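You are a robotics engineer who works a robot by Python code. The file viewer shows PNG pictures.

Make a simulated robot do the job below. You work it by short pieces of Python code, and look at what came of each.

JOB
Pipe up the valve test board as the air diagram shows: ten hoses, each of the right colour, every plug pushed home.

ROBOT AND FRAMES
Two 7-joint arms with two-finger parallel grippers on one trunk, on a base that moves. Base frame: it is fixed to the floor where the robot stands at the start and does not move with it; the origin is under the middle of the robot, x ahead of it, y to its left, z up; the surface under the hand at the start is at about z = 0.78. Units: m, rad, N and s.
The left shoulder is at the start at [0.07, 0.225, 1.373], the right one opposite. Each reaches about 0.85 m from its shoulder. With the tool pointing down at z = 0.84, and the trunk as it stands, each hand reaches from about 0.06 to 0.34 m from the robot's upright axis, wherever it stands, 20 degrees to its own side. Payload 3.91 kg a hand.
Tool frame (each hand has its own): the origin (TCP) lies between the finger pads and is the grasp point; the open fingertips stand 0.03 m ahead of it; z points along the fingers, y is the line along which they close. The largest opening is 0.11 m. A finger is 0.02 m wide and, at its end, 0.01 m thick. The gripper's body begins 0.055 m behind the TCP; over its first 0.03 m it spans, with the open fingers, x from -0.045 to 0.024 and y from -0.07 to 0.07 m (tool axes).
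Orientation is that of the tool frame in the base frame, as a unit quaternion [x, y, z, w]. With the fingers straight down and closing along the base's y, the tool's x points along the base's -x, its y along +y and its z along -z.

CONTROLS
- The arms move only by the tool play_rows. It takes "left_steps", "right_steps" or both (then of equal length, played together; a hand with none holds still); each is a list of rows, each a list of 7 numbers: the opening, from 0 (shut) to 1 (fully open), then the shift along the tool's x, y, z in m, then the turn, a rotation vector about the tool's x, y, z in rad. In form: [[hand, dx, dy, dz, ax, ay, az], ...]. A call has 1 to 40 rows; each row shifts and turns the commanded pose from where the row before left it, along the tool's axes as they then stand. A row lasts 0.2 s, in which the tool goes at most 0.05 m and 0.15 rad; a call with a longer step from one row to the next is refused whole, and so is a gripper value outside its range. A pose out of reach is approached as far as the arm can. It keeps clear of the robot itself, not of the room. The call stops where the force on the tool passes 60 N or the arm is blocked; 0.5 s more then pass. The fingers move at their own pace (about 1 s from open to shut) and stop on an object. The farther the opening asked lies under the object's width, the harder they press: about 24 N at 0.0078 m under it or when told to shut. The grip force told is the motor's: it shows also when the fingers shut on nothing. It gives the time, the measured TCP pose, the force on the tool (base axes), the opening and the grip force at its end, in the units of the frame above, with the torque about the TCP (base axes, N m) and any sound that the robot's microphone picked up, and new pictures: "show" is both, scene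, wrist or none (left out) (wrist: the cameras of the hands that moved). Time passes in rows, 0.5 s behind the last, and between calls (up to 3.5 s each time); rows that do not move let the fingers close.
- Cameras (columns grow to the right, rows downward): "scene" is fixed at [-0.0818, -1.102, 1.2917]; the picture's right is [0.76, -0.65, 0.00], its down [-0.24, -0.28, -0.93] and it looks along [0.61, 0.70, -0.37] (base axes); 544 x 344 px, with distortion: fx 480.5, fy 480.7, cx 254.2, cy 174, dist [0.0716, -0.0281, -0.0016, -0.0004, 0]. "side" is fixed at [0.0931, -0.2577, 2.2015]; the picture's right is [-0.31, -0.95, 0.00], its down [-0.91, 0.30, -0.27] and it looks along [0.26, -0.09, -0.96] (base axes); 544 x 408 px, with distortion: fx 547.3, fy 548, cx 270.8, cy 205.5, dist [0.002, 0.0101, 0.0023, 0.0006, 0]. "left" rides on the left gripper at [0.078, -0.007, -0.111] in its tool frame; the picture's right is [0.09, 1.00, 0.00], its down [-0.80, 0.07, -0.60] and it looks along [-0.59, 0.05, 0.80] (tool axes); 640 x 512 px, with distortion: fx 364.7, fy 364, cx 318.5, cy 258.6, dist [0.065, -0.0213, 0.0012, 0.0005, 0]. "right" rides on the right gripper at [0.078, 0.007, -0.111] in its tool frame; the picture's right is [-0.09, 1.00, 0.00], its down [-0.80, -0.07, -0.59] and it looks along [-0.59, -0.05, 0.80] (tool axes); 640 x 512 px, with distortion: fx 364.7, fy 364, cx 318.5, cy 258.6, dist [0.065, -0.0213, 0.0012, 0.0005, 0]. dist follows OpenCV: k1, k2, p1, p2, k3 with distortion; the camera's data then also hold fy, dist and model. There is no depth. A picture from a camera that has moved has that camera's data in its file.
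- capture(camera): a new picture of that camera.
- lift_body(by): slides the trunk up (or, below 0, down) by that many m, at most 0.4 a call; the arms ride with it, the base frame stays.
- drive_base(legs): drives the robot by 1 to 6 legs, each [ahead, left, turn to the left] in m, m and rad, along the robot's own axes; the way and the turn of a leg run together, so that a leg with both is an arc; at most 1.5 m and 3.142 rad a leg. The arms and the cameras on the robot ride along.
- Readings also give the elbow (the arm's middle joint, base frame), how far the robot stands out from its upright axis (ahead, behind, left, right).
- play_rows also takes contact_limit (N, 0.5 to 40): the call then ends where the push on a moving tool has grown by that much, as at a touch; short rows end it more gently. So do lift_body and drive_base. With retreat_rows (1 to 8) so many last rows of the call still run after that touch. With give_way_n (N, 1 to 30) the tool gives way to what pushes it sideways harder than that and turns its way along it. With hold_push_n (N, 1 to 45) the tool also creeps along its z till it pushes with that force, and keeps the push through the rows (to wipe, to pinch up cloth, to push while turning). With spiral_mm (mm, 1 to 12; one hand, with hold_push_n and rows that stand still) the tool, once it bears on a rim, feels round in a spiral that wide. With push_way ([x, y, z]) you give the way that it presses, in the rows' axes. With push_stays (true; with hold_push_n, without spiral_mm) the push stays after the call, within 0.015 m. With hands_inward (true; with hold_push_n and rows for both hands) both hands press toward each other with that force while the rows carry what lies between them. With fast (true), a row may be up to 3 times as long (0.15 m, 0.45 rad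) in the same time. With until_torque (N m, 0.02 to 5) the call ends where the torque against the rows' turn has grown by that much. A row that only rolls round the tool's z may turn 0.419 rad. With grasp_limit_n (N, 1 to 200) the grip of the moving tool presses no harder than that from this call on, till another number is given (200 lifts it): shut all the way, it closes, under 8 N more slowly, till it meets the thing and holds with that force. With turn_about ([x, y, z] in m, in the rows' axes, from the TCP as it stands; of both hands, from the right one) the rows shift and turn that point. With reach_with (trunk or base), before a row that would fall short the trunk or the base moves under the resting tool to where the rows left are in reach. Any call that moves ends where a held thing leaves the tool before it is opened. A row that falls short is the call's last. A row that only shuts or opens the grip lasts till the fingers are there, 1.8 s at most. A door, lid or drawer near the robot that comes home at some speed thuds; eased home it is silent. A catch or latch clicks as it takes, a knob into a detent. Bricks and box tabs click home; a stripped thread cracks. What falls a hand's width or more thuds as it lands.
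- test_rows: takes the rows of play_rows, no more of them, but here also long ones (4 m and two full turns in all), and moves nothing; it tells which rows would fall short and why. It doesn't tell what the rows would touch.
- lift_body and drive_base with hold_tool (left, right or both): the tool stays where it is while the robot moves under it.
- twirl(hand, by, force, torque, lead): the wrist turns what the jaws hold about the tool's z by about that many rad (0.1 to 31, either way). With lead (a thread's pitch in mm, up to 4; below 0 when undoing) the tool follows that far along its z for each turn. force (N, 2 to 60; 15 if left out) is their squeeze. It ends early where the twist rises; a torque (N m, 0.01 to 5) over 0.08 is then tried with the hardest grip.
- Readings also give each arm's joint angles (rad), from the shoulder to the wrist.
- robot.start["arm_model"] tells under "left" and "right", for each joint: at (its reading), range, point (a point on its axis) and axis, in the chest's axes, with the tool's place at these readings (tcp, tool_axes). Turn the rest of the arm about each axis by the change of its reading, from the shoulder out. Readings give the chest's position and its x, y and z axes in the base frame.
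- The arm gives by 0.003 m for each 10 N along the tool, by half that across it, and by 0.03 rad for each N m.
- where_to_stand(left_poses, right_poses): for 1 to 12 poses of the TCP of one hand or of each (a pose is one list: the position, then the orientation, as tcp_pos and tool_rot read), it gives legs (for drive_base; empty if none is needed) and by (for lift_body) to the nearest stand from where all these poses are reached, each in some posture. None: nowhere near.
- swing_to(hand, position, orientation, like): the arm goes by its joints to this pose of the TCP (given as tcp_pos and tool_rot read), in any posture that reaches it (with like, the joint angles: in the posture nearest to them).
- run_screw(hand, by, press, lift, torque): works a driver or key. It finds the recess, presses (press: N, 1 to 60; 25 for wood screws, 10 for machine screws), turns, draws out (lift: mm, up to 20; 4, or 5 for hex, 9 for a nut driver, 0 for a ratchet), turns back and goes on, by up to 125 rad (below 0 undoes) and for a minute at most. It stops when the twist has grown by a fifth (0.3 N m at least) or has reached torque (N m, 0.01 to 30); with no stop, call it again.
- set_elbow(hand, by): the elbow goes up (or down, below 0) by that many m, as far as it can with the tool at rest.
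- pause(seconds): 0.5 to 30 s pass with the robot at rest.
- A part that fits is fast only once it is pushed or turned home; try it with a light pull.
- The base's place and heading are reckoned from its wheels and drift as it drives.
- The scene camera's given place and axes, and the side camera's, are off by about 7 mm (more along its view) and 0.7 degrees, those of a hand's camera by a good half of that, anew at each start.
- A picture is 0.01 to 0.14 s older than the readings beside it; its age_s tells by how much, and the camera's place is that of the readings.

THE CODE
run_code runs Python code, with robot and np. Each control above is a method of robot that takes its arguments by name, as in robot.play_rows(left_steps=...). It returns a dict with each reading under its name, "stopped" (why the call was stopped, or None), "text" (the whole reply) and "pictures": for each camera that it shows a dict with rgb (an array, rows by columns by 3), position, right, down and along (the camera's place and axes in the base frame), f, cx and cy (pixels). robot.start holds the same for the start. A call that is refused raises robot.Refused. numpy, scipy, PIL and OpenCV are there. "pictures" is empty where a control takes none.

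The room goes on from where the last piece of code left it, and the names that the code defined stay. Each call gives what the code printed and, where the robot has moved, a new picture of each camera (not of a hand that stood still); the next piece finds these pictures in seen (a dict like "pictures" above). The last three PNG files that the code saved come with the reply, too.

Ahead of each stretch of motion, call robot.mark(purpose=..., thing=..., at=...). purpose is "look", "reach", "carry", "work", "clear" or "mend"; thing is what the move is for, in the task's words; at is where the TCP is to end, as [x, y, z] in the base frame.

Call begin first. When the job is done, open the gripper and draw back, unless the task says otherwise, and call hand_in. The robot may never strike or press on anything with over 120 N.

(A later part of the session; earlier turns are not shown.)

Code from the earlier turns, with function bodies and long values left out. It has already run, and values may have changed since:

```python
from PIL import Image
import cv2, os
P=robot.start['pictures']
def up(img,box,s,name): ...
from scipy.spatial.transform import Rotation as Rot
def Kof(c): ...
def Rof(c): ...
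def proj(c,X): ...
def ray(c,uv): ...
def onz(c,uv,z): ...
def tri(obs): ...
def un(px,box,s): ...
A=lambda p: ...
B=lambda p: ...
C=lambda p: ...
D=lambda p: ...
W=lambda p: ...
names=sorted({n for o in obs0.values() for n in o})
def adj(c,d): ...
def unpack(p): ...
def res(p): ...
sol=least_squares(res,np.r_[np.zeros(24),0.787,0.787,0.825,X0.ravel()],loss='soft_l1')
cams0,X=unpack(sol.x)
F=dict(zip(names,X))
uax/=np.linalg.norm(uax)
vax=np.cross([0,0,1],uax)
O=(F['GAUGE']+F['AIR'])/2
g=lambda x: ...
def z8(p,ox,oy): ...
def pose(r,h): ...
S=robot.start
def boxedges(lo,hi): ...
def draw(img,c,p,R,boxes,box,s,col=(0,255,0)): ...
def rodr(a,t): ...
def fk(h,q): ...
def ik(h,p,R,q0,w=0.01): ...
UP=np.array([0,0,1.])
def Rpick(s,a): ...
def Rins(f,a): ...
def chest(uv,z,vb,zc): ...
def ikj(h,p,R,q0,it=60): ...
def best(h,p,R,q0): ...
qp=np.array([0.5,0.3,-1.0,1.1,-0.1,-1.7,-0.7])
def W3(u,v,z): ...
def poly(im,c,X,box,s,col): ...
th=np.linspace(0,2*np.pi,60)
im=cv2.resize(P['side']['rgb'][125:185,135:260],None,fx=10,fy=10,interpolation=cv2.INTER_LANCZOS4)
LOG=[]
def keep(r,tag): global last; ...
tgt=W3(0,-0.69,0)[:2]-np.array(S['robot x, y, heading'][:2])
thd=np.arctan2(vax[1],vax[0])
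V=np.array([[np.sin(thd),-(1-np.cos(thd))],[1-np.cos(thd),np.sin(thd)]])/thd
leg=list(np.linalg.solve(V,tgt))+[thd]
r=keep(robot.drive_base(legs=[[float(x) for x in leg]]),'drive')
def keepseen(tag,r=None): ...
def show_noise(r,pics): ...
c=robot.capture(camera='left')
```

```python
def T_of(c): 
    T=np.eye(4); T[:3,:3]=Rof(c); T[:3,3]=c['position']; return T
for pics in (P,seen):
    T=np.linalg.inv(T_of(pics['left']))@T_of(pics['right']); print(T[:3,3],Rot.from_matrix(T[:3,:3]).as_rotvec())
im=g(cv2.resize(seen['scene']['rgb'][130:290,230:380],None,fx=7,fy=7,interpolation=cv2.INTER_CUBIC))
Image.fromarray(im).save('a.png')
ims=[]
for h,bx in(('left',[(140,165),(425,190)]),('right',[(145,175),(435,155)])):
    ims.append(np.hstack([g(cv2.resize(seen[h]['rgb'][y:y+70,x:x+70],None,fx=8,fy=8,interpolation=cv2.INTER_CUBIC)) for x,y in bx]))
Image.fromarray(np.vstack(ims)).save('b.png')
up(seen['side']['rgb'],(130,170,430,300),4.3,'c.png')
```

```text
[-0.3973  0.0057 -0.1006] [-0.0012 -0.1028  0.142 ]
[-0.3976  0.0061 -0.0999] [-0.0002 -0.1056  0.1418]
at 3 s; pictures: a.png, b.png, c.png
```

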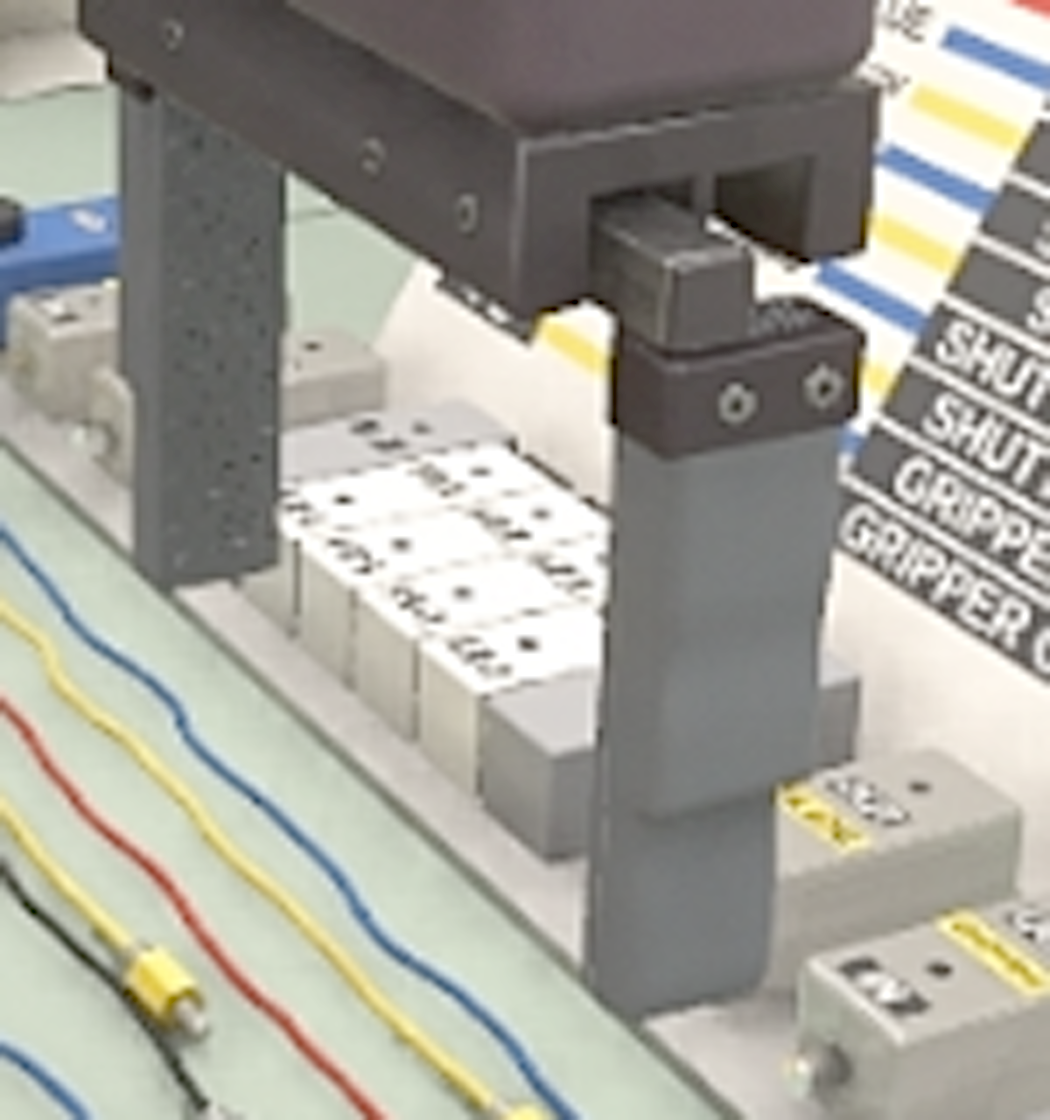

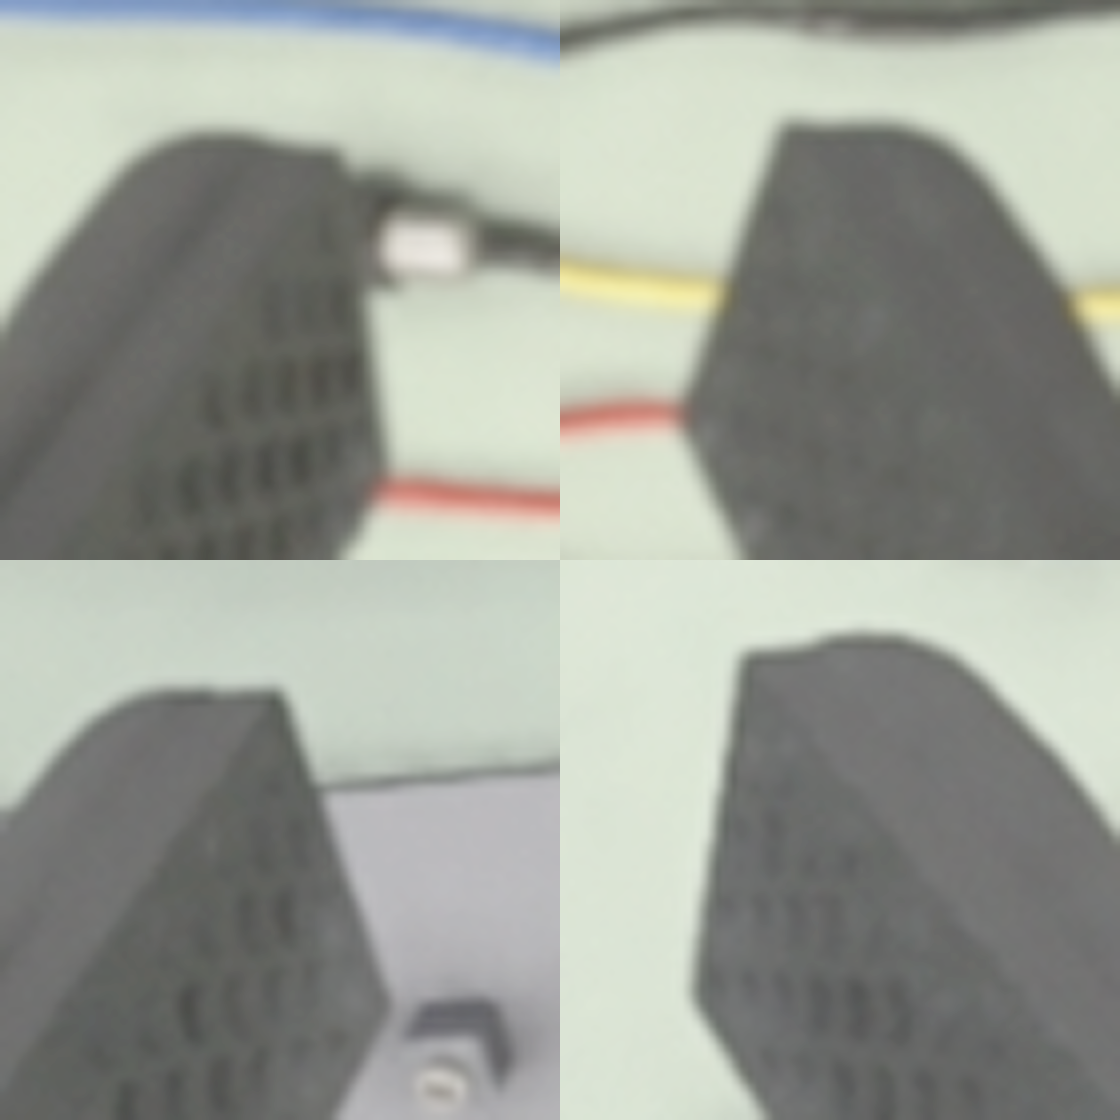

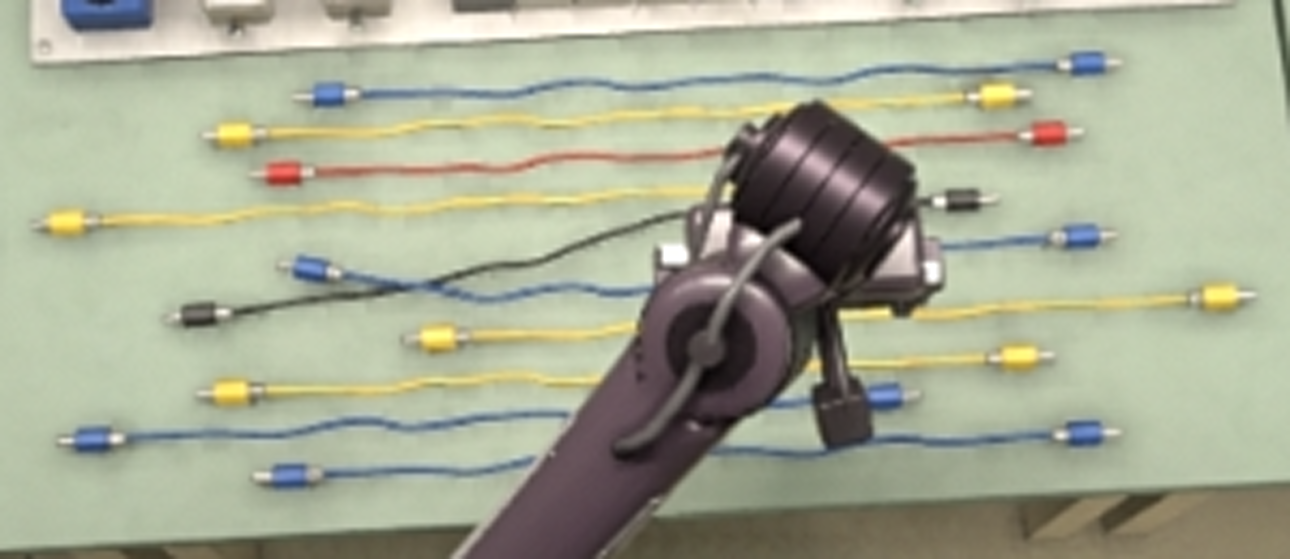

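```python
from scipy.spatial.transform import Slerp
from scipy.interpolate import PchipInterpolator
a=np.radians(42)
def rows_from(poses,grips):
    out=[]
    for (p0,R0),(p1,R1),g_ in zip(poses[:-1],poses[1:],grips):
        out.append([float(g_)]+[float(x) for x in R0.T@(p1-p0)]+[float(x) for x in Rot.from_matrix(R0.T@R1).as_rotvec()])
    return out
def curve(keys,G,n=200):
    # keys: list of (tcp,R); point G (tool frame) runs on a smooth curve
    pts=np.array([p+R@G for p,R in keys]); Rs=Rot.from_matrix([R for p,R in keys])
    t=np.arange(len(keys),dtype=float)
    return pts,Rs
def plan(keysets,G=np.array([0,0,0.027]),dmax=0.04,amax=0.135,nmin=1,ease=True):
    # keysets: {hand:[(p,R),...]} equal numbers of keys; gives {hand: poses}
    nk=len(next(iter(keysets.values())))
    seg=np.full(nk-1,1e-3)
    for ks in keysets.values():
        for i in range(nk-1):
            seg[i]=max(seg[i],np.linalg.norm(ks[i+1][0]-ks[i][0])/dmax,Rot.from_matrix(ks[i][1].T@ks[i+1][1]).magnitude()/amax)
    t=np.r_[0,np.cumsum(seg)]; fs={}
    for h,ks in keysets.items():
        fs[h]=(PchipInterpolator(t,np.array([p+R@G for p,R in ks])),Slerp(t,Rot.from_matrix([R for p,R in ks])))
    n=max(nmin,int(np.ceil(t[-1])))
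    while True:
        w=np.ones(n)
        if ease and n>=4: w[0]=0.55; w[-1]=0.4; w[-2]=0.8
        tt=np.clip(np.r_[0,np.cumsum(w)]/w.sum()*t[-1],0,t[-1]); out={}; ok=True
        for h,(fp,fr) in fs.items():
            Rm=fr(tt).as_matrix(); pp=fp(tt)-Rm@G; out[h]=list(zip(pp,Rm))
            rw=np.array(rows_from(out[h],[0]*n))
            if np.linalg.norm(rw[:,1:4],axis=1).max()>min(0.049,dmax*1.2) or np.linalg.norm(rw[:,4:],axis=1).max()>0.148: ok=False
        if ok: return out
        n+=1
GP=np.array([-0.0005,0,0.0275])
def at(pt,R,G=GP): return (np.array(pt)-R@G,R)
CMD={h:pose(last,h) for h in('left','right')}
K={'left':[CMD['left'],at(F['H1L']+[0,0,0.10]-0.01*vax,Rpick(-uax,a))],'right':[CMD['right'],at(F['H1R']+[0,0,0.10]-0.01*vax,Rpick(uax,a))]}
pl=plan(K); n=len(pl['left'])-1; print(n)
gr=[0.22]*n
t=robot.test_rows(left_steps=rows_from(pl['left'],gr),right_steps=rows_from(pl['right'],gr)); print(t)
```

```text
13
{'stopped': None, 'text': 'left hand would fall short: row 2, 3, 4, 5, 6, 7, 8, 9, 10, 11, 12, 13 (row 2: joint 6 at its end (1 is at the shoulder); short by 0.022 m and 0.122 rad; another posture of the arm reaches the last pose; with reach_with the robot looks for a place from which the rows are in reach)\nright hand would fall short: row 7, 8, 9, 10, 11, 12, 13 (row 7: joint 1, 2 at its end (1 is at the shoulder); short by 0.025 m and 0.122 rad; another posture of the arm reaches the last pose; with reach_with the robot looks for a place from which the rows are in reach)', 'left hand would fall short': 'row 2, 3, 4, 5, 6, 7, 8, 9, 10, 11, 12, 13 (row 2: joint 6 at its end (1 is at the shoulder); short by 0.022 m and 0.122 rad; another posture of the arm reaches the last pose; with reach_with the robot looks for a place from which the rows are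 in reach)', 'right hand would fall short': 'row 7, 8, 9, 10, 11, 12, 13 (row 7: joint 1, 2 at its end (1 is at the shoulder); short by 0.025 m and 0.122 rad; another posture of the arm reaches the last pose; with reach_with the robot looks for a place from which the rows are in reach)', 'pictures': {}}
at 3 s; pictures: scene, side
```

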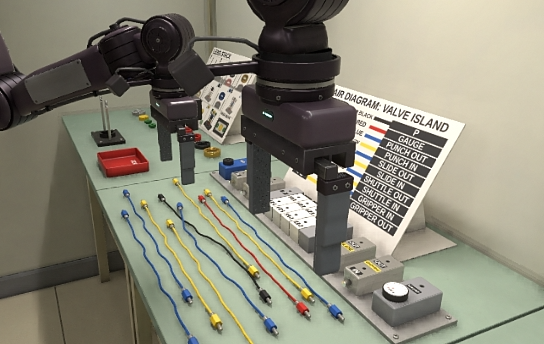

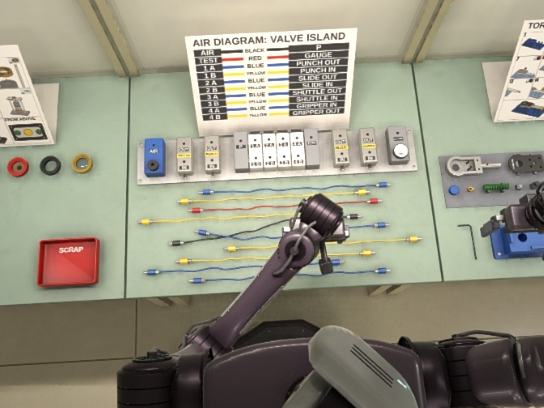

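```python
def chestT(r=None):
    r=r or last; Rc=np.array(r['chest axes']).T; U,_,Vt=np.linalg.svd(Rc); return np.array(r['chest position']),U@Vt
def ikw(h,p,R,q0,w=0.004,dz=0):
    pc,Rc=chestT(); return ik(h,Rc.T@(p-pc-[0,0,dz]),Rc.T@R,q0,w)
def uvz(p): return np.array([(p-O)@uax,(p-O)@vax,p[2]])
for h in K:
    print(h,ikw(h,*K[h][-1],qp))
qR=ikw('right',*K['right'][-1],qp)[0]; q0=np.array(last['right_joint angles']); pc,Rc=chestT()
for s_ in np.linspace(0,1,9):
    p,R,pts,_=fk('right',q0+(qR-q0)*s_); print(uvz(Rc@p+pc),uvz(Rc@pts[4]+pc),uvz(Rc@pts[3]+pc))
K['left']=[CMD['left'],at(W3(-0.12,-0.22,0.925),Rpick(-uax*np.cos(.6)-vax*np.sin(.6),np.radians(12))),K['left'][-1]]
pl=plan({'left':K['left']}); n=len(pl['left'])-1
print(n,robot.test_rows(left_steps=rows_from(pl['left'],[0.22]*n))['text'])
q=np.array(last['left_joint angles'])
for p,R in pl['left']:
    q,e,mg=ikw('left',p,R,q); print(q.round(2),round(e,3),round(mg,2))
```

```text
left (array([ 0.6541,  0.1318, -0.9093,  0.9798, -0.0021, -1.8154, -0.9494]), np.float64(1.77214409784919e-05), np.float64(0.19173931554772294))
right (array([ 0.5757,  0.3173, -0.8107,  1.1273, -0.0682, -1.7664, -0.9949]), np.float64(1.5644853075918246e-05), np.float64(0.24076954176278398))
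[ 0.4704 -0.3441  1.1033] [ 0.4479 -0.356   1.3638] [ 0.4731 -0.5827  1.5358]
[ 0.5    -0.2804  1.0762] [ 0.4826 -0.3561  1.3294] [ 0.5056 -0.6005  1.4756]
[ 0.526  -0.2288  1.0494] [ 0.5015 -0.3516  1.2819] [ 0.5223 -0.6071  1.4081]
[ 0.5408 -0.1907  1.0178] [ 0.5003 -0.3395  1.2268] [ 0.5224 -0.6013  1.339 ]
[ 0.5359 -0.1646  0.981 ] [ 0.4766 -0.3187  1.1709] [ 0.5059 -0.5837  1.2735]
[ 0.5052 -0.1475  0.9439] [ 0.43   -0.2906  1.1217] [ 0.4737 -0.5563  1.217 ]
[ 0.447  -0.1377  0.9148] [ 0.3621 -0.2586  1.0857] [ 0.4276 -0.5224  1.1736]
[ 0.3649 -0.1356  0.9025] [ 0.2765 -0.228   1.0678] [ 0.3703 -0.4863  1.1463]
[ 0.2661 -0.1432  0.9133] [ 0.1786 -0.2049  1.0705] [ 0.3048 -0.4527  1.1362]
14 left hand would fall short: row 2, 3, 4, 5, 6, 7, 8, 9, 10, 11, 12, 13, 14 (row 2: the arm would meet the robot's body; short by 0.023 m and 0.087 rad; another posture of the arm reaches the last pose; with reach_with the robot looks for a place from which the rows are in reach)
[ 0.23 -0.06 -0.88  1.79  0.33 -2.    0.57] 0.0 0.01
[ 0.21 -0.04 -0.83  1.79  0.33 -2.    0.45] 0.0 0.01
[ 0.2  -0.02 -0.75  1.78  0.32 -2.    0.24] 0.0 0.0
[ 0.2   0.   -0.68  1.75  0.31 -2.    0.03] 0.0 0.01
[ 0.2   0.02 -0.62  1.72  0.3  -2.   -0.16] 0.0 0.01
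[ 0.22  0.03 -0.57  1.67  0.28 -1.99 -0.34] 0.0 0.02
[ 0.24  0.05 -0.53  1.62  0.26 -1.98 -0.51] 0.0 0.03
[ 0.27  0.06 -0.5   1.56  0.25 -1.96 -0.67] 0.0 0.05
[ 0.32  0.08 -0.51  1.48  0.21 -1.95 -0.77] 0.0 0.06
[ 0.39  0.1  -0.57  1.39  0.17 -1.94 -0.81] 0.0 0.07
[ 0.46  0.12 -0.64  1.29  0.13 -1.92 -0.85] 0.0 0.09
[ 0.52  0.14 -0.72  1.2   0.1  -1.89 -0.89] 0.0 0.11
[ 0.58  0.14 -0.8   1.1   0.07 -1.86 -0.93] 0.0 0.14
[ 0.63  0.14 -0.88  1.02  0.03 -1.83 -0.95] 0.0 0.18
[ 0.65  0.13 -0.91  0.98 -0.   -1.82 -0.95] 0.0 0.19
at 3 s; pictures: scene, side
```

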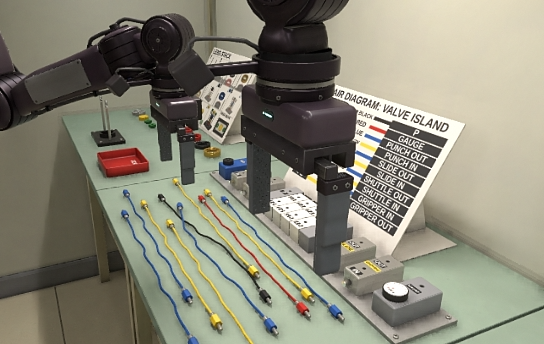

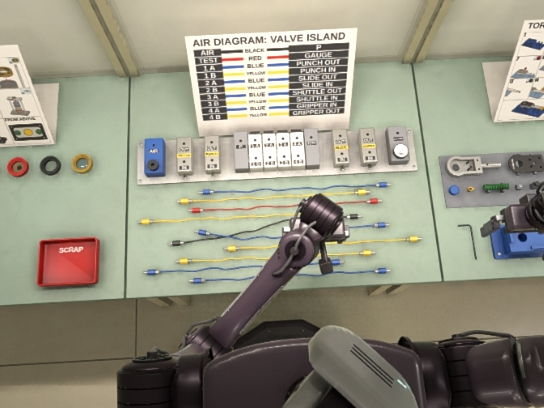

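```python
def yawR(deg,tilt,sg=1):
    d=np.radians(deg); return Rpick(-vax*np.cos(d)-sg*uax*np.sin(d),np.radians(tilt))
endL=at(F['H1L']+[0,0,0.09]-0.01*vax,Rpick(-uax,a))
for via in ([at(W3(-0.03,-0.22,0.94),yawR(15,-12)),at(W3(-0.13,-0.16,0.90),yawR(75,12))],[at(W3(-0.05,-0.2,0.93),yawR(25,-15))],[at(W3(-0.08,-0.18,0.92),yawR(45,-10))]):
    pl=plan({'left':[CMD['left']]+via+[endL]}); n=len(pl['left'])-1
    print(n,robot.test_rows(left_steps=rows_from(pl['left'],[0.22]*n))['text'])
    q=np.array(last['left_joint angles']); o=[]
    for p,R in pl['left']:
        q,e,mg=ikw('left',p,R,q); o.append(q[5:].round(2))
    print(np.array(o).T)
```

```text
17 left hand would fall short: row 5, 7, 8, 9, 10, 11, 12, 13, 14, 15, 16, 17 (row 5: the arm would meet the robot's body; short by 0.004 m and 0.017 rad; another posture of the arm reaches the last pose; with reach_with the robot looks for a place from which the rows are in reach)
[[-2.   -1.95 -1.84 -1.73 -1.65 -1.67 -1.7  -1.72 -1.74 -1.76 -1.77 -1.78 -1.78 -1.79 -1.79 -1.79 -1.79 -1.79]
 [ 0.57  0.47  0.28  0.09 -0.08 -0.28 -0.45 -0.59 -0.72 -0.83 -0.93 -1.02 -1.11 -1.05 -1.   -0.97 -0.93 -0.91]]
17 left hand would fall short: row 8, 9, 10, 11, 12, 13, 14, 15, 16, 17 (row 8: the arm would meet the robot's body; short by 0.019 m and 0.122 rad; another posture of the arm reaches the last pose; with reach_with the robot looks for a place from which the rows are in reach)
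[[-2.   -1.95 -1.84 -1.74 -1.63 -1.55 -1.61 -1.66 -1.69 -1.72 -1.74 -1.75 -1.76 -1.76 -1.77 -1.78 -1.78 -1.79]
 [ 0.57  0.46  0.24  0.01 -0.21 -0.25 -0.45 -0.55 -0.61 -0.65 -0.69 -0.73 -0.76 -0.8  -0.83 -0.86 -0.89 -0.91]]
15 left hand would fall short: row 2, 3, 4, 5, 6, 7, 8, 9, 10, 11, 12, 13, 14, 15 (row 2: the arm would meet the robot's body; short by 0.01 m and 0.035 rad; another posture of the arm reaches the last pose; with reach_with the robot looks for a place from which the rows are in reach)
[[-2.   -1.96 -1.88 -1.81 -1.74 -1.68 -1.63 -1.68 -1.71 -1.73 -1.75 -1.75 -1.76 -1.77 -1.78 -1.79]
 [ 0.57  0.42  0.15 -0.14 -0.44 -0.7  -0.91 -0.92 -0.91 -0.89 -0.88 -0.88 -0.89 -0.89 -0.9  -0.91]]
at 3 s; pictures: scene, side
```

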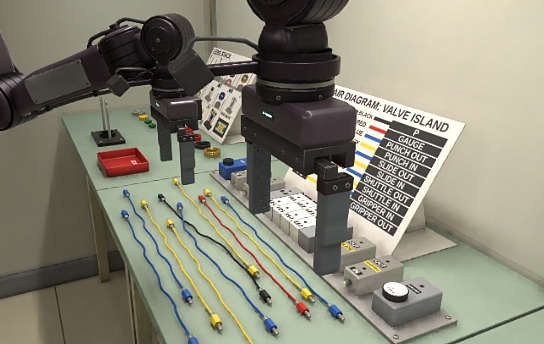

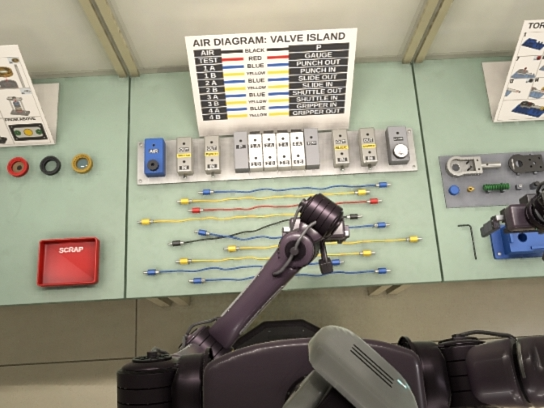

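```python
def test(poses,h,g_=0.22):
    rw=rows_from(poses,[g_]*(len(poses)-1)); return robot.test_rows(**{h+'_steps':rw})['text']
via=[at(W3(-0.03,-0.20,0.93),yawR(25,-22)),at(W3(-0.12,-0.15,0.90),yawR(80,-2))]
plL=plan({'left':[CMD['left']]+via+[endL]})['left']; n=len(plL)-1
print(n,test(plL,'left'))
q=np.array(last['left_joint angles']); o=[]
for p,R in plL:
    q,e,mg=ikw('left',p,R,q); o.append(q[4:].round(2))
print(np.array(o).T)
def mirror(p):
    w=uvz(p); return W3(-w[0],w[1],w[2])
for nme in ['H1L','H6L','H4R','H7L','H9R','H10L']:
    pt=F[nme] if nme[-1]=='L' else mirror(F[nme])
    for dz in (0,0.06):
        ps=plL+[at(pt+[0,0,0.05-dz],Rpick(-uax,a)),at(pt+[0,0,-dz],Rpick(-uax,a))]
        print(nme,dz,ikw('left',*ps[-1],qp)[0][4:].round(2),test(ps,'left')[:150])
```

```text
18 every row is in reach
[[ 0.33  0.34  0.39  0.39 -0.61 -0.79 -0.79 -0.74 -0.64  0.08  0.2   0.19  0.13  0.1   0.06  0.04  0.01 -0.02 -0.04]
 [-2.   -1.93 -1.78 -1.62 -1.47 -1.39 -1.44 -1.49 -1.55 -1.59 -1.63 -1.66 -1.68 -1.7  -1.73 -1.75 -1.77 -1.78 -1.79]
 [ 0.57  0.46  0.24  0.02  0.64  0.64  0.37  0.11 -0.17 -0.91 -1.15 -1.27 -1.29 -1.19 -1.11 -1.04 -0.98 -0.94 -0.91]]
H1L 0 [-0.   -1.33 -0.87] left hand would fall short: row 20 (row 20: joint 4 at its end (1 is at the shoulder); short by 0.01 m and 0.0 rad; the last pose is in reach with the
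H1L 0.06 [-0.   -1.22 -0.83] left hand would fall short: row 19, 20 (row 19: the arm is stretched; short by 0.017 m and 0.0 rad; the last pose is in reach with the trunk moved by 
H6L 0 [-0.17 -1.71 -0.62] every row is in reach
H6L 0.06 [-0.46 -1.47 -0.29] every row is in reach
H4R 0 [-0.16 -1.63 -0.59] every row is in reach
H4R 0.06 [-0.   -1.32 -0.69] left hand would fall short: row 20 (row 20: the arm would meet the robot's body; short by 0.038 m and 0.0 rad; the last pose is in reach with the trun
H7L 0 [-0.   -1.81 -0.63] every row is in reach
H7L 0.06 [-0.3  -1.59 -0.33] every row is in reach
H9R 0 [-0.01 -1.86 -0.55] left hand would fall short: row 19 (row 19: the arm would meet the robot's body; short by 0.052 m and 0.0 rad; another posture of the arm reaches the 
H9R 0.06 [-0.31 -1.68 -0.26] every row is in reach
H10L 0 [-0.03 -1.82 -0.55] left hand would fall short: row 19 (row 19: the arm would meet the robot's body; short by 0.011 m and 0.0 rad; another posture of the arm reaches the 
H10L 0.06 [-0.41 -1.66 -0.2 ] every row is in reach
at 3 s; pictures: scene, side
```

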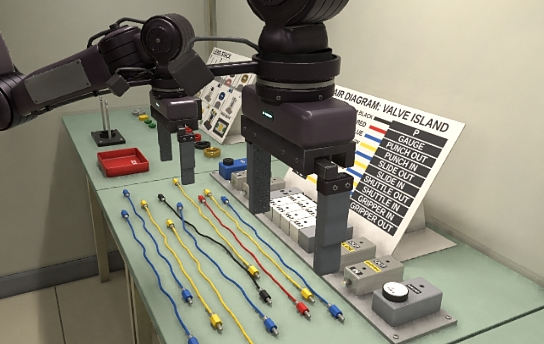

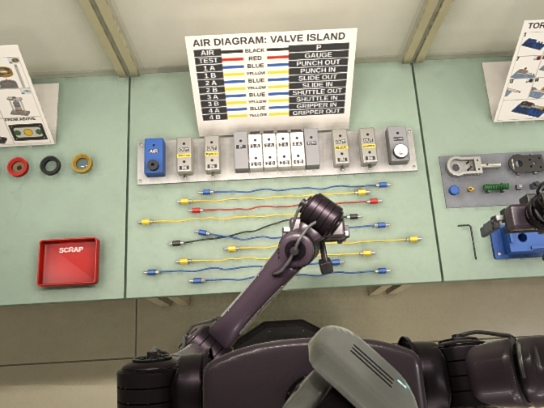

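```python
hovR=at(F['H1R']+[0,0,0.085],Rpick(uax,a)); hovL=at(F['H1L']+[0,0,0.085],Rpick(-uax,a))
preR=at(W3(0.30,-0.12,0.94),Rpick(uax,np.radians(25)))
qR,e,mg=ikw('right',*preR,qp); print(qR,e,mg)
robot.mark(purpose='reach',thing='blue hose, right plug',at=[float(x) for x in preR[0]])
r=keep(robot.swing_to(hand='right',position=[float(x) for x in preR[0]],orientation=[float(x) for x in Rot.from_matrix(preR[1]).as_quat()],like=[float(x) for x in qR]),'swing')
print(r['text']); CMD['right']=preR
p,R=pose(r,'right'); print(p-preR[0],Rot.from_matrix(R@preR[1].T).as_rotvec())
```

```text
[ 0.4916  0.2775 -0.3786  1.2832 -0.0887 -1.7674 -1.2818] 1.5729211620505026e-05 0.23974013614442846
t: 7.9
left_tcp_pos: [0.3197, -0.423, 1.0204]
left_tool_rot: [0.131, 0.991, 0.001, 0.0]
left_wrist_force: [0.3, 0.5, 0.6]
left_ft_torque: [0.02, -0.01, -0.01]
left_opening: 0.1098
left_grip_force: 0.0
left_joint angles: [0.159, -0.094, -0.796, 1.81, 0.115, -1.991, 0.695]
left_elbow: [0.1522, -0.1298, 1.0834]
right_tcp_pos: [0.4546, -0.6975, 0.9651]
right_tool_rot: [-0.595, 0.774, -0.132, -0.17]
right_wrist_force: [0.1, -0.4, 0.3]
right_ft_torque: [0.01, 0.02, 0.03]
right_opening: 0.1101
right_grip_force: 0.1
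right_joint angles: [0.482, 0.272, -0.346, 1.299, -0.183, -1.772, -1.208]
right_elbow: [0.1114, -0.6161, 1.1228]
trunk travel left (down, up): [-0.868, 0.072]
robot x, y, heading: [-0.0202, -0.2686, -0.269]
stands out: [0.643, 0.265, 0.285, 0.37]
chest position: [-0.0193, -0.2727, 1.3732]
chest axes: [[0.9654, -0.2606, -0.0036], [0.2606, 0.9654, 0.0012], [0.0032, -0.0021, 1.0]]
[ 0.0003 -0.0004 -0.    ] [ 0.0018 -0.0026 -0.0012]
at 8 s; pictures: scene, right, side
```

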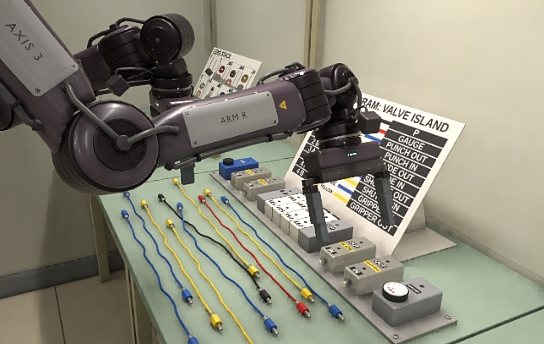

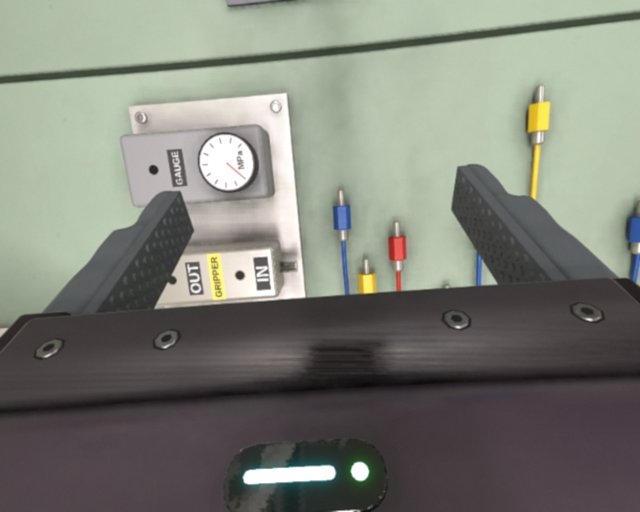

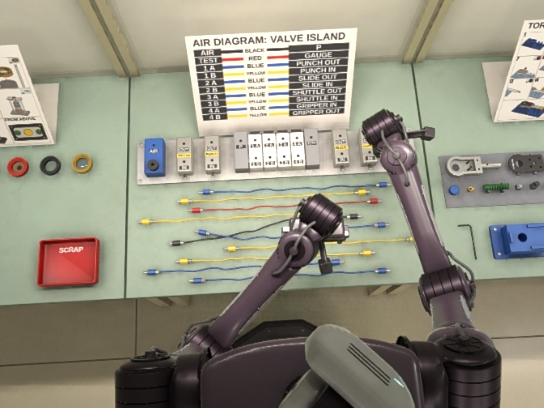

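```python
keepseen('swing')
def resample(ks,n):
    pl=plan({'x':ks},nmin=n)['x']; return pl
def go(poses,grip,tag,check=True,**kw):
    # poses: {hand: list of poses, first = present command}; grip: number, list or {hand:..}
    args={}
    for h,ps in poses.items():
        g_=grip[h] if isinstance(grip,dict) else grip
        if np.isscalar(g_): g_=[g_]*(len(ps)-1)
        args[h+'_steps']=rows_from(ps,g_)
    if check:
        t=robot.test_rows(**args)['text']
        if 'fall short' in t: raise RuntimeError(t)
    r=keep(robot.play_rows(show=kw.pop('show','both'),**args,**kw),tag)
    for h,ps in poses.items():
        CMD[h]=ps[-1]
    report(r,poses)
    return r
def report(r,hands=('left','right')):
    print('t',r['t'],'stopped',r['stopped'],'chest z',r['chest position'][2],{k:v for k,v in r.items() if 'sound' in k or 'heard' in k})
    for h in hands:
        p,R=pose(r,h); print(' ',h,'err mm',(1000*(p-CMD[h][0])).round(1),'rot',Rot.from_matrix(R@CMD[h][1].T).as_rotvec().round(3),'F',r[h+'_wrist_force'],'open',r[h+'_opening'],'grip',r[h+'_grip_force'],'q',np.round(r[h+'_joint angles'],2))
CMD['left']=(np.array([0.3197,-0.4237,1.0192]),pose(last,'left')[1])
plL=plan({'left':[CMD['left']]+via+[hovL]})['left']; n=len(plL)-1
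plR=resample([CMD['right'],hovR],n); print(n,len(plR))
robot.mark(purpose='reach',thing='blue hose, both plugs',at=[float(x) for x in hovL[0]])
r=go({'left':plL,'right':plR},0.23,'hov1')
```

```text
18 19
t 12.9 stopped None chest z 1.3734 {}
  left err mm [-0.8  1.1  0.1] rot [ 0.001  0.001 -0.001] F [0.1, 0.0, 0.3] open 0.0257 grip 0.1 q [ 0.71  0.08 -0.79  0.82 -0.55 -1.75 -0.49]
  right err mm [1.4 0.1 0.8] rot [-0.     0.002 -0.002] F [-0.2, -0.2, -0.8] open 0.0255 grip 0.2 q [ 0.6   0.29 -0.82  1.04 -0.11 -1.72 -0.95]
at 13 s; pictures: scene, right, left, side
```

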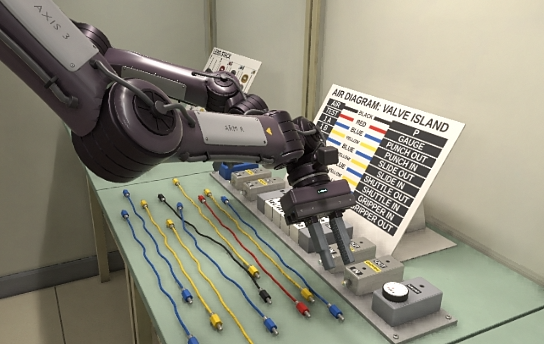

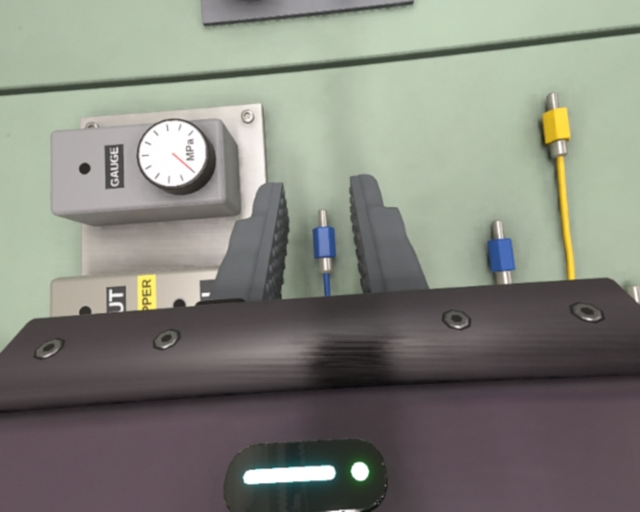

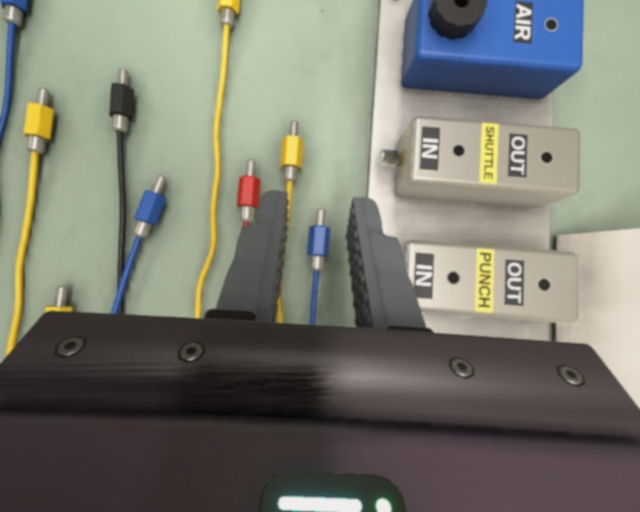

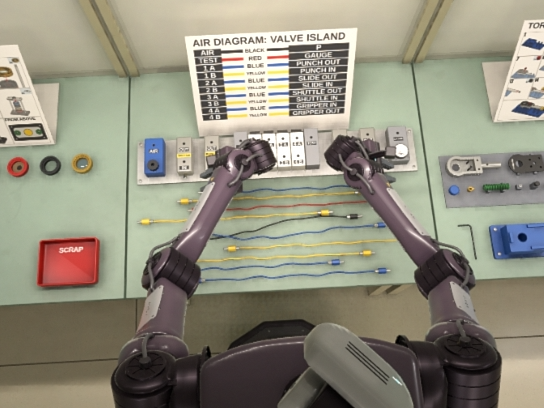

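```python
keepseen('hov1')
from scipy import ndimage as ndi
COL={'H1':'blue','H2':'yellow','H3':'red','H4':'yellow','H5':'black','H6':'blue','H7':'yellow','H8':'yellow','H9':'blue','H10':'blue'}
PORTS=[n for n in names if n[0] not in 'Hs']; PLUGS=[n for n in names if n[0]=='H']
def score(img,col):
    f=img.astype(float)+4; R_,G_,B_=f[...,0],f[...,1],f[...,2]; s=R_+G_+B_
    if col=='blue': return (B_-R_)/s/0.22+0.1
    if col=='yellow': return ((R_+G_)/2-B_)/s/0.2-0.15
    if col=='red': return (R_-G_)/s/0.3+0.1
    if col=='black': return 1.35-s/480
def blob(img,uv,col,rad,thr=0.5):
    x0,y0=int(round(uv[0])),int(round(uv[1])); H_,W_=img.shape[:2]; R_=int(rad*2.2)+3
    xa,xb,ya,yb=max(0,x0-R_),min(W_,x0+R_+1),max(0,y0-R_),min(H_,y0+R_+1)
    if xb-xa<5 or yb-ya<5: return None
    s=4; c=cv2.resize(img[ya:yb,xa:xb],None,fx=s,fy=s,interpolation=cv2.INTER_CUBIC)
    if col=='hole':
        gy=c.astype(float).max(2); bg=np.median(gy); yy,xx=np.mgrid[:gy.shape[0],:gy.shape[1]]
        near=np.hypot((xx+.5)/s-.5+xa-uv[0],(yy+.5)/s-.5+ya-uv[1])<rad*1.3+1
        m=gy<(bg+gy[near].min())/2
    else:
        m=score(c,col)>thr
        k=max(3,int(rad*s*0.45)|1); m=cv2.morphologyEx(m.astype(np.uint8),cv2.MORPH_OPEN,cv2.getStructuringElement(cv2.MORPH_ELLIPSE,(k,k)))>0
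    lb,n=ndi.label(m)
    if n==0: return None
    bst=None
    for i in range(1,n+1):
        yy,xx=np.nonzero(lb==i)
        if len(yy)<6: continue
        cen=np.array([(xx.mean()+.5)/s-.5+xa,(yy.mean()+.5)/s-.5+ya]); d=np.linalg.norm(cen-uv)
        edge=xx.min()==0 or yy.min()==0 or xx.max()==m.shape[1]-1 or yy.max()==m.shape[0]-1
        if bst is None or d<bst[0]: bst=(d,cen,len(yy)/s/s,edge)
    if bst is None or bst[3] or bst[0]>rad*1.3+1: return None
    return bst[1],bst[2]
def hexverts(c,s,L=0.02,Rr=0.0081,roll=0):
    w=np.cross(UP,s) if abs(s[2])<0.9 else np.array([0,1.,0]); w=w/np.linalg.norm(w); h_=np.cross(s,w)
    t=np.arange(6)*np.pi/3+roll
    ring=Rr*(np.outer(np.cos(t),w)+np.outer(np.sin(t),h_))
    return np.vstack([c+ring-s*L/2,c+ring+s*L/2])
def silh(cam,c,s,**k):
    U=proj(cam,hexverts(c,s,**k)).astype(np.float32); M=cv2.moments(cv2.convexHull(U))
    return np.array([M['m10'],M['m01']])/M['m00'],M['m00']
SDIR={n:(-uax if n[-1]=='L' else uax) for n in PLUGS}
MADJ={'left':sol.x[18:24]*0,'right':sol.x[12:18]*0}
def detect(e,cam,which=None,skip=()):
    out={}; img=e['pic']['rgb']
    for n in which or (PORTS+PLUGS):
        if n in skip: continue
        Y=(F[n]-cam['position'])@Rof(cam)
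        if Y[2]<0.05 or abs(Y[0]/Y[2])>1 or abs(Y[1]/Y[2])>0.8: continue
        uv=proj(cam,F[n])[0]; sc_=cam['f']/Y[2]
        if not(3<uv[0]<img.shape[1]-3 and 3<uv[1]<img.shape[0]-3): continue
        if n in PORTS:
            b=blob(img,uv,'hole',0.0045*sc_)
            cosv=abs((F[n]-cam['position'])[2])/np.linalg.norm(F[n]-cam['position'])
            ar=np.pi*(0.0035*sc_)**2*cosv*np.linalg.norm(Y)/Y[2]
            if b and 0.55<b[1]/ar<(1.5 if ar>15 else 3): out[n]=b[0]
        else:
            b=blob(img,uv,COL[n[:-1]],0.010*sc_); cen,ar=silh(cam,F[n],SDIR[n])
            if b and 0.72<b[1]/ar<1.3: out[n]=b[0]-(cen-uv)
    return out
def overlay(e,cam,det,s=2):
    im=cv2.resize(e['pic']['rgb'],None,fx=s,fy=s,interpolation=cv2.INTER_CUBIC)
    for n,uv in det.items():
        u_=np.int32(np.round((uv+.5)*s-.5)); cv2.drawMarker(im,tuple(u_),(0,255,0),cv2.MARKER_CROSS,7,1); cv2.putText(im,n,tuple(u_+[6,-6]),0,0.4,(255,0,255),1,cv2.LINE_AA)
    return im
ims=[]
for i,e in enumerate(LOG):
    cam=cams0[e['cam']] if (e['cam'] in('side','scene') or e['tag']=='start') else e['pic']
    if e['cam'] in('side','scene') and e['tag'] not in('start','drive'): continue
    e['det']=detect(e,cam); print(i,e['tag'],e['cam'],{n:tuple(np.round(uv-proj(cam,F[n])[0],1).tolist()) for n,uv in e['det'].items()})
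    if e['cam'] in('left','right'): ims.append(overlay(e,cam,e['det'],1)[:340])
ims.append(ims[0]*0)
Image.fromarray(np.vstack([np.hstack(ims[i:i+2]) for i in range(0,8,2)])).save('a.png')
```

```text
0 start scene {'1A': (-0.5, 0.1), '1B': (0.0, 0.1), '2A': (-0.5, -0.0), '2B': (-0.1, -0.0), '3A': (-0.5, -0.2), '3B': (-0.0, -0.0), '4A': (-0.2, -0.0), '4B': (-0.2, -0.0), 'AIR': (-0.2, -0.3), 'C1O': (-0.3, 0.2), 'C2I': (-0.2, -0.4), 'C2O': (-0.2, -0.3), 'C3I': (-0.2, -0.0), 'C3O': (-0.1, 0.1), 'C4I': (0.0, 0.2), 'C4O': (-0.4, -0.0), 'GAUGE': (0.2, 0.2), 'P': (-0.1, 0.1), 'TEST': (0.1, 0.1), 'H1R': (-1.0, -0.5), 'H2R': (-0.5, 0.1), 'H3R': (-0.3, -0.5), 'H4R': (-1.0, 0.2), 'H5R': (-0.2, 1.9), 'H6R': (-0.7, -0.4), 'H8R': (-1.0, -0.4)}
1 start right {'1B': (0.0, -0.1), '2B': (-0.0, 0.0), '3B': (-0.2, -0.1), '4B': (0.0, -0.1), 'C3I': (0.1, -0.0), 'C3O': (-0.2, -0.1), 'C4O': (-0.1, -0.1), 'H1R': (0.1, -0.3), 'H2R': (-0.0, -0.9), 'H3L': (-0.1, -0.1), 'H3R': (-0.2, 0.0), 'H4R': (0.0, -0.8), 'H5R': (0.9, -0.8), 'H6R': (0.1, 0.0), 'H7L': (-0.3, 0.2), 'H7R': (-0.2, -0.7)}
2 start left {'H10L': (0.4, 0.2), 'H2L': (0.5, -1.2), 'H3L': (0.0, -0.7), 'H4L': (0.1, -0.6), 'H7L': (1.3, -0.9), 'H8L': (0.5, -0.6), 'H9L': (0.2, 0.3)}
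3 start side {'1A': (-0.2, 0.2), '1B': (0.1, 0.0), '2A': (-0.1, 0.3), '2B': (0.1, 0.0), '3A': (-0.1, 0.2), '3B': (0.2, 0.0), '4A': (-0.0, 0.1), '4B': (0.1, 0.0), 'AIR': (-0.1, 0.1), 'C1I': (0.0, 0.1), 'C1O': (0.1, 0.1), 'C2I': (-0.1, 0.1), 'C2O': (-0.0, 0.2), 'C3O': (0.1, 0.1), 'C4I': (0.2, 0.0), 'C4O': (-0.0, 0.2), 'GAUGE': (0.2, -0.1), 'P': (0.1, -0.0), 'TEST': (0.2, 0.0), 'H10L': (0.5, 0.0), 'H10R': (-0.0, -0.1), 'H1L': (0.2, -0.1), 'H2L': (0.2, 0.0), 'H3L': (0.4, -0.2), 'H4L': (0.4, 0.0), 'H5L': (0.5, -0.1), 'H6L': (-0.1, -0.0), 'H7L': (0.2, 0.1), 'H8L': (0.7, 0.1), 'H8R': (-0.1, 0.1), 'H9R': (0.5, -0.1)}
4 drive scene {'1A': (-0.5, 0.1), '1B': (0.0, 0.1), '2A': (-0.5, -0.1), '2B': (-0.1, -0.0), '3B': (-0.0, -0.0), '4B': (-0.2, -0.0), 'C1O': (-1.8, 0.5), 'C2I': (-0.9, -1.2), 'C2O': (-0.3, -0.3), 'C3O': (-0.1, 0.1), 'C4I': (0.0, 0.2), 'C4O': (-0.4, 0.0), 'GAUGE': (0.2, 0.2), 'P': (-0.1, 0.1), 'H1R': (-1.0, -0.5), 'H2R': (-0.6, 0.1), 'H3R': (-0.3, -0.5), 'H4R': (-1.0, 0.2), 'H6R': (-0.7, -0.4), 'H8R': (-1.0, -0.3)}
5 drive scene {'1A': (-0.5, 0.1), '1B': (0.0, 0.1), '2A': (-0.5, -0.0), '2B': (-0.1, -0.0), '3B': (-0.0, -0.0), '4B': (-0.2, -0.0), 'C1O': (-1.8, 0.4), 'C2I': (-0.9, -1.0), 'C2O': (-0.3, -0.3), 'C3O': (-0.1, 0.1), 'C4I': (0.0, 0.2), 'C4O': (-0.4, 0.0), 'GAUGE': (0.2, 0.2), 'P': (-0.1, 0.1), 'H1R': (-1.0, -0.5), 'H2R': (-0.6, 0.1), 'H3R': (-0.3, -0.5), 'H4R': (-1.0, 0.2), 'H6R': (-0.7, -0.4), 'H8R': (-1.0, -0.3)}
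6 drive right {'H10R': (3.1, -8.7), 'H5R': (-0.1, -6.9), 'H6R': (1.6, -6.4), 'H7R': (0.9, -7.8), 'H8R': (2.5, -8.1)}
7 drive left {'H2L': (2.9, -0.7), 'H3L': (3.1, -0.1), 'H4R': (3.9, -3.1), 'H6R': (3.9, -3.2), 'H7L': (5.3, -0.2), 'H8R': (6.1, -3.4), 'H9R': (5.7, -2.1)}
8 drive side {'1A': (-0.2, 0.3), '1B': (0.1, 0.0), '2A': (-0.1, 0.3), '2B': (0.1, 0.0), '3A': (-0.1, 0.2), '3B': (0.2, 0.0), '4A': (-0.0, 0.1), '4B': (0.1, 0.1), 'AIR': (-0.2, 0.0), 'C1I': (0.0, 0.0), 'C1O': (0.0, 0.1), 'C2I': (-0.1, 0.1), 'C2O': (-0.0, 0.2), 'C3I': (0.0, 0.1), 'C3O': (0.1, 0.1), 'C4I': (0.2, 0.0), 'C4O': (-0.0, 0.2), 'GAUGE': (0.2, -0.1), 'P': (0.1, -0.0), 'TEST': (0.1, 0.0), 'H10L': (0.5, -0.0), 'H10R': (-0.1, -0.0), 'H1L': (0.2, -0.1), 'H1R': (-0.1, -0.1), 'H2L': (0.3, 0.0), 'H2R': (0.0, 0.1), 'H3L': (0.4, -0.2), 'H3R': (0.2, -0.3), 'H4L': (0.4, 0.1), 'H5L': (0.4, -0.1), 'H5R': (-0.1, 0.1), 'H6L': (-0.2, -0.0), 'H7L': (0.2, 0.1), 'H7R': (0.2, 0.2), 'H8L': (0.7, 0.1), 'H8R': (-0.1, 0.1), 'H9R': (0.3, 0.1)}
10 swing right {'C4I': (-2.0, -4.1), 'GAUGE': (-3.8, -6.0), 'H1R': (-2.0, -2.9), 'H2R': (-1.6, -3.8), 'H3R': (-2.6, -3.2), 'H7R': (-2.0, -4.3)}
11 swing left {'H2L': (3.8, 0.0), 'H3L': (3.8, 0.5), 'H4R': (4.3, -2.2), 'H6R': (4.3, -2.6), 'H7L': (6.0, 0.4), 'H8R': (6.6, -2.8), 'H9R': (6.2, -1.6)}
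14 hov1 right {'GAUGE': (-5.8, -3.9), 'H1R': (-1.4, -0.3), 'H6R': (-0.1, -0.5), 'H7R': (0.5, -3.4)}
15 hov1 left {'AIR': (6.3, -6.0), 'C1I': (5.6, -5.9), 'C1O': (5.0, -5.0), 'C2I': (4.1, -7.1), 'C2O': (3.1, -6.3), 'H1L': (5.8, -5.5), 'H2L': (6.9, -5.6), 'H3L': (7.9, -5.3), 'H6L': (8.7, -6.9), 'H8L': (10.4, -5.6)}
17 hov1 right {'GAUGE': (-5.8, -3.9), 'H1R': (-1.4, -0.3), 'H6R': (-0.1, -0.5), 'H7R': (0.5, -3.5)}
18 hov1 left {'AIR': (6.3, -6.0), 'C1I': (5.6, -5.9), 'C1O': (5.0, -5.0), 'C2I': (4.1, -7.1), 'C2O': (3.1, -6.3), 'H1L': (5.8, -5.5), 'H2L': (6.9, -5.6), 'H3L': (7.9, -5.3), 'H6L': (8.7, -6.9), 'H8L': (10.4, -5.6)}
at 13 s; pictures: a.png
```

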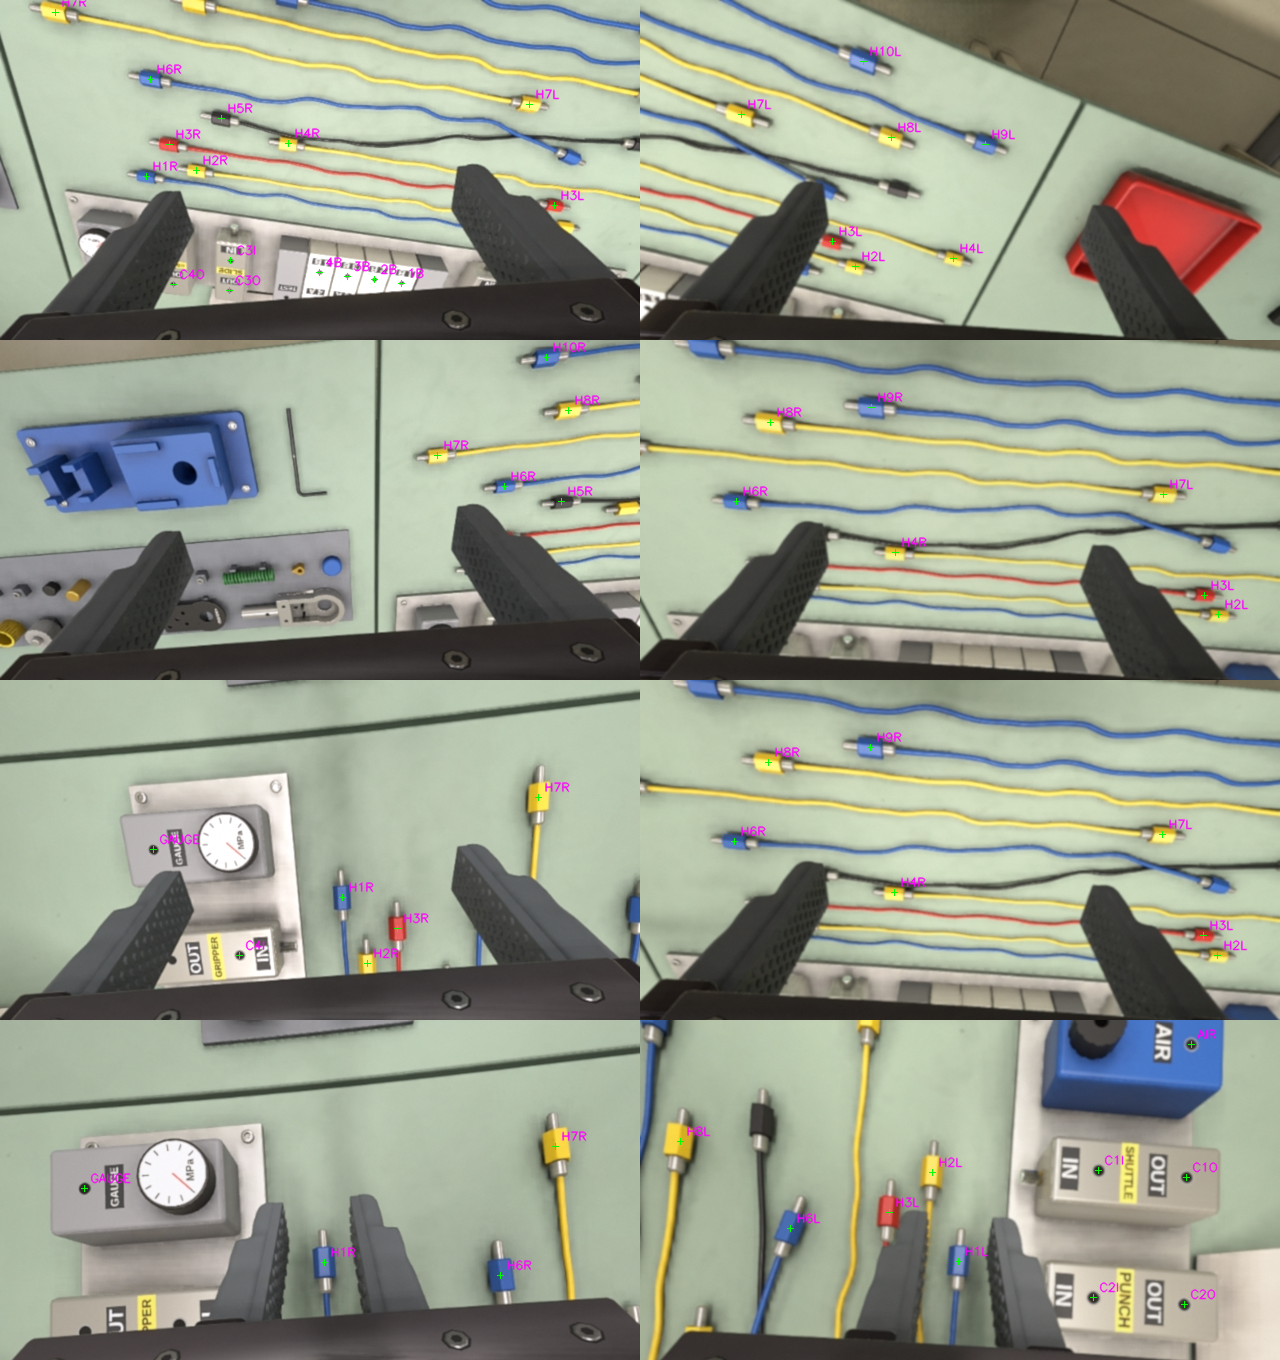

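```python
LH,RH=LOG[15],LOG[14]
def zoom(img,x,y,w,h_,s,gam=0.6,grid=10):
    im=cv2.resize(img[y:y+h_,x:x+w],None,fx=s,fy=s,interpolation=cv2.INTER_CUBIC); im=(255*(im/255.)**gam).astype(np.uint8).copy()
    if grid:
        for gx in range((x//grid+1)*grid,x+w,grid):
            X_=int((gx-x+.5)*s); cv2.line(im,(X_,0),(X_,8),(255,0,0),1); cv2.putText(im,str(gx),(X_-12,20),0,0.35,(255,0,0),1)
        for gy in range((y//grid+1)*grid,y+h_,grid):
            Y_=int((gy-y+.5)*s); cv2.line(im,(0,Y_),(8,Y_),(255,0,0),1); cv2.putText(im,str(gy),(10,Y_+4),0,0.35,(255,0,0),1)
    return im
Image.fromarray(zoom(LH['pic']['rgb'],240,175,160,110,8)).save('a.png')
Image.fromarray(zoom(RH['pic']['rgb'],240,165,160,115,8)).save('b.png')
```

```text
at 13 s; pictures: a.png, b.png
```

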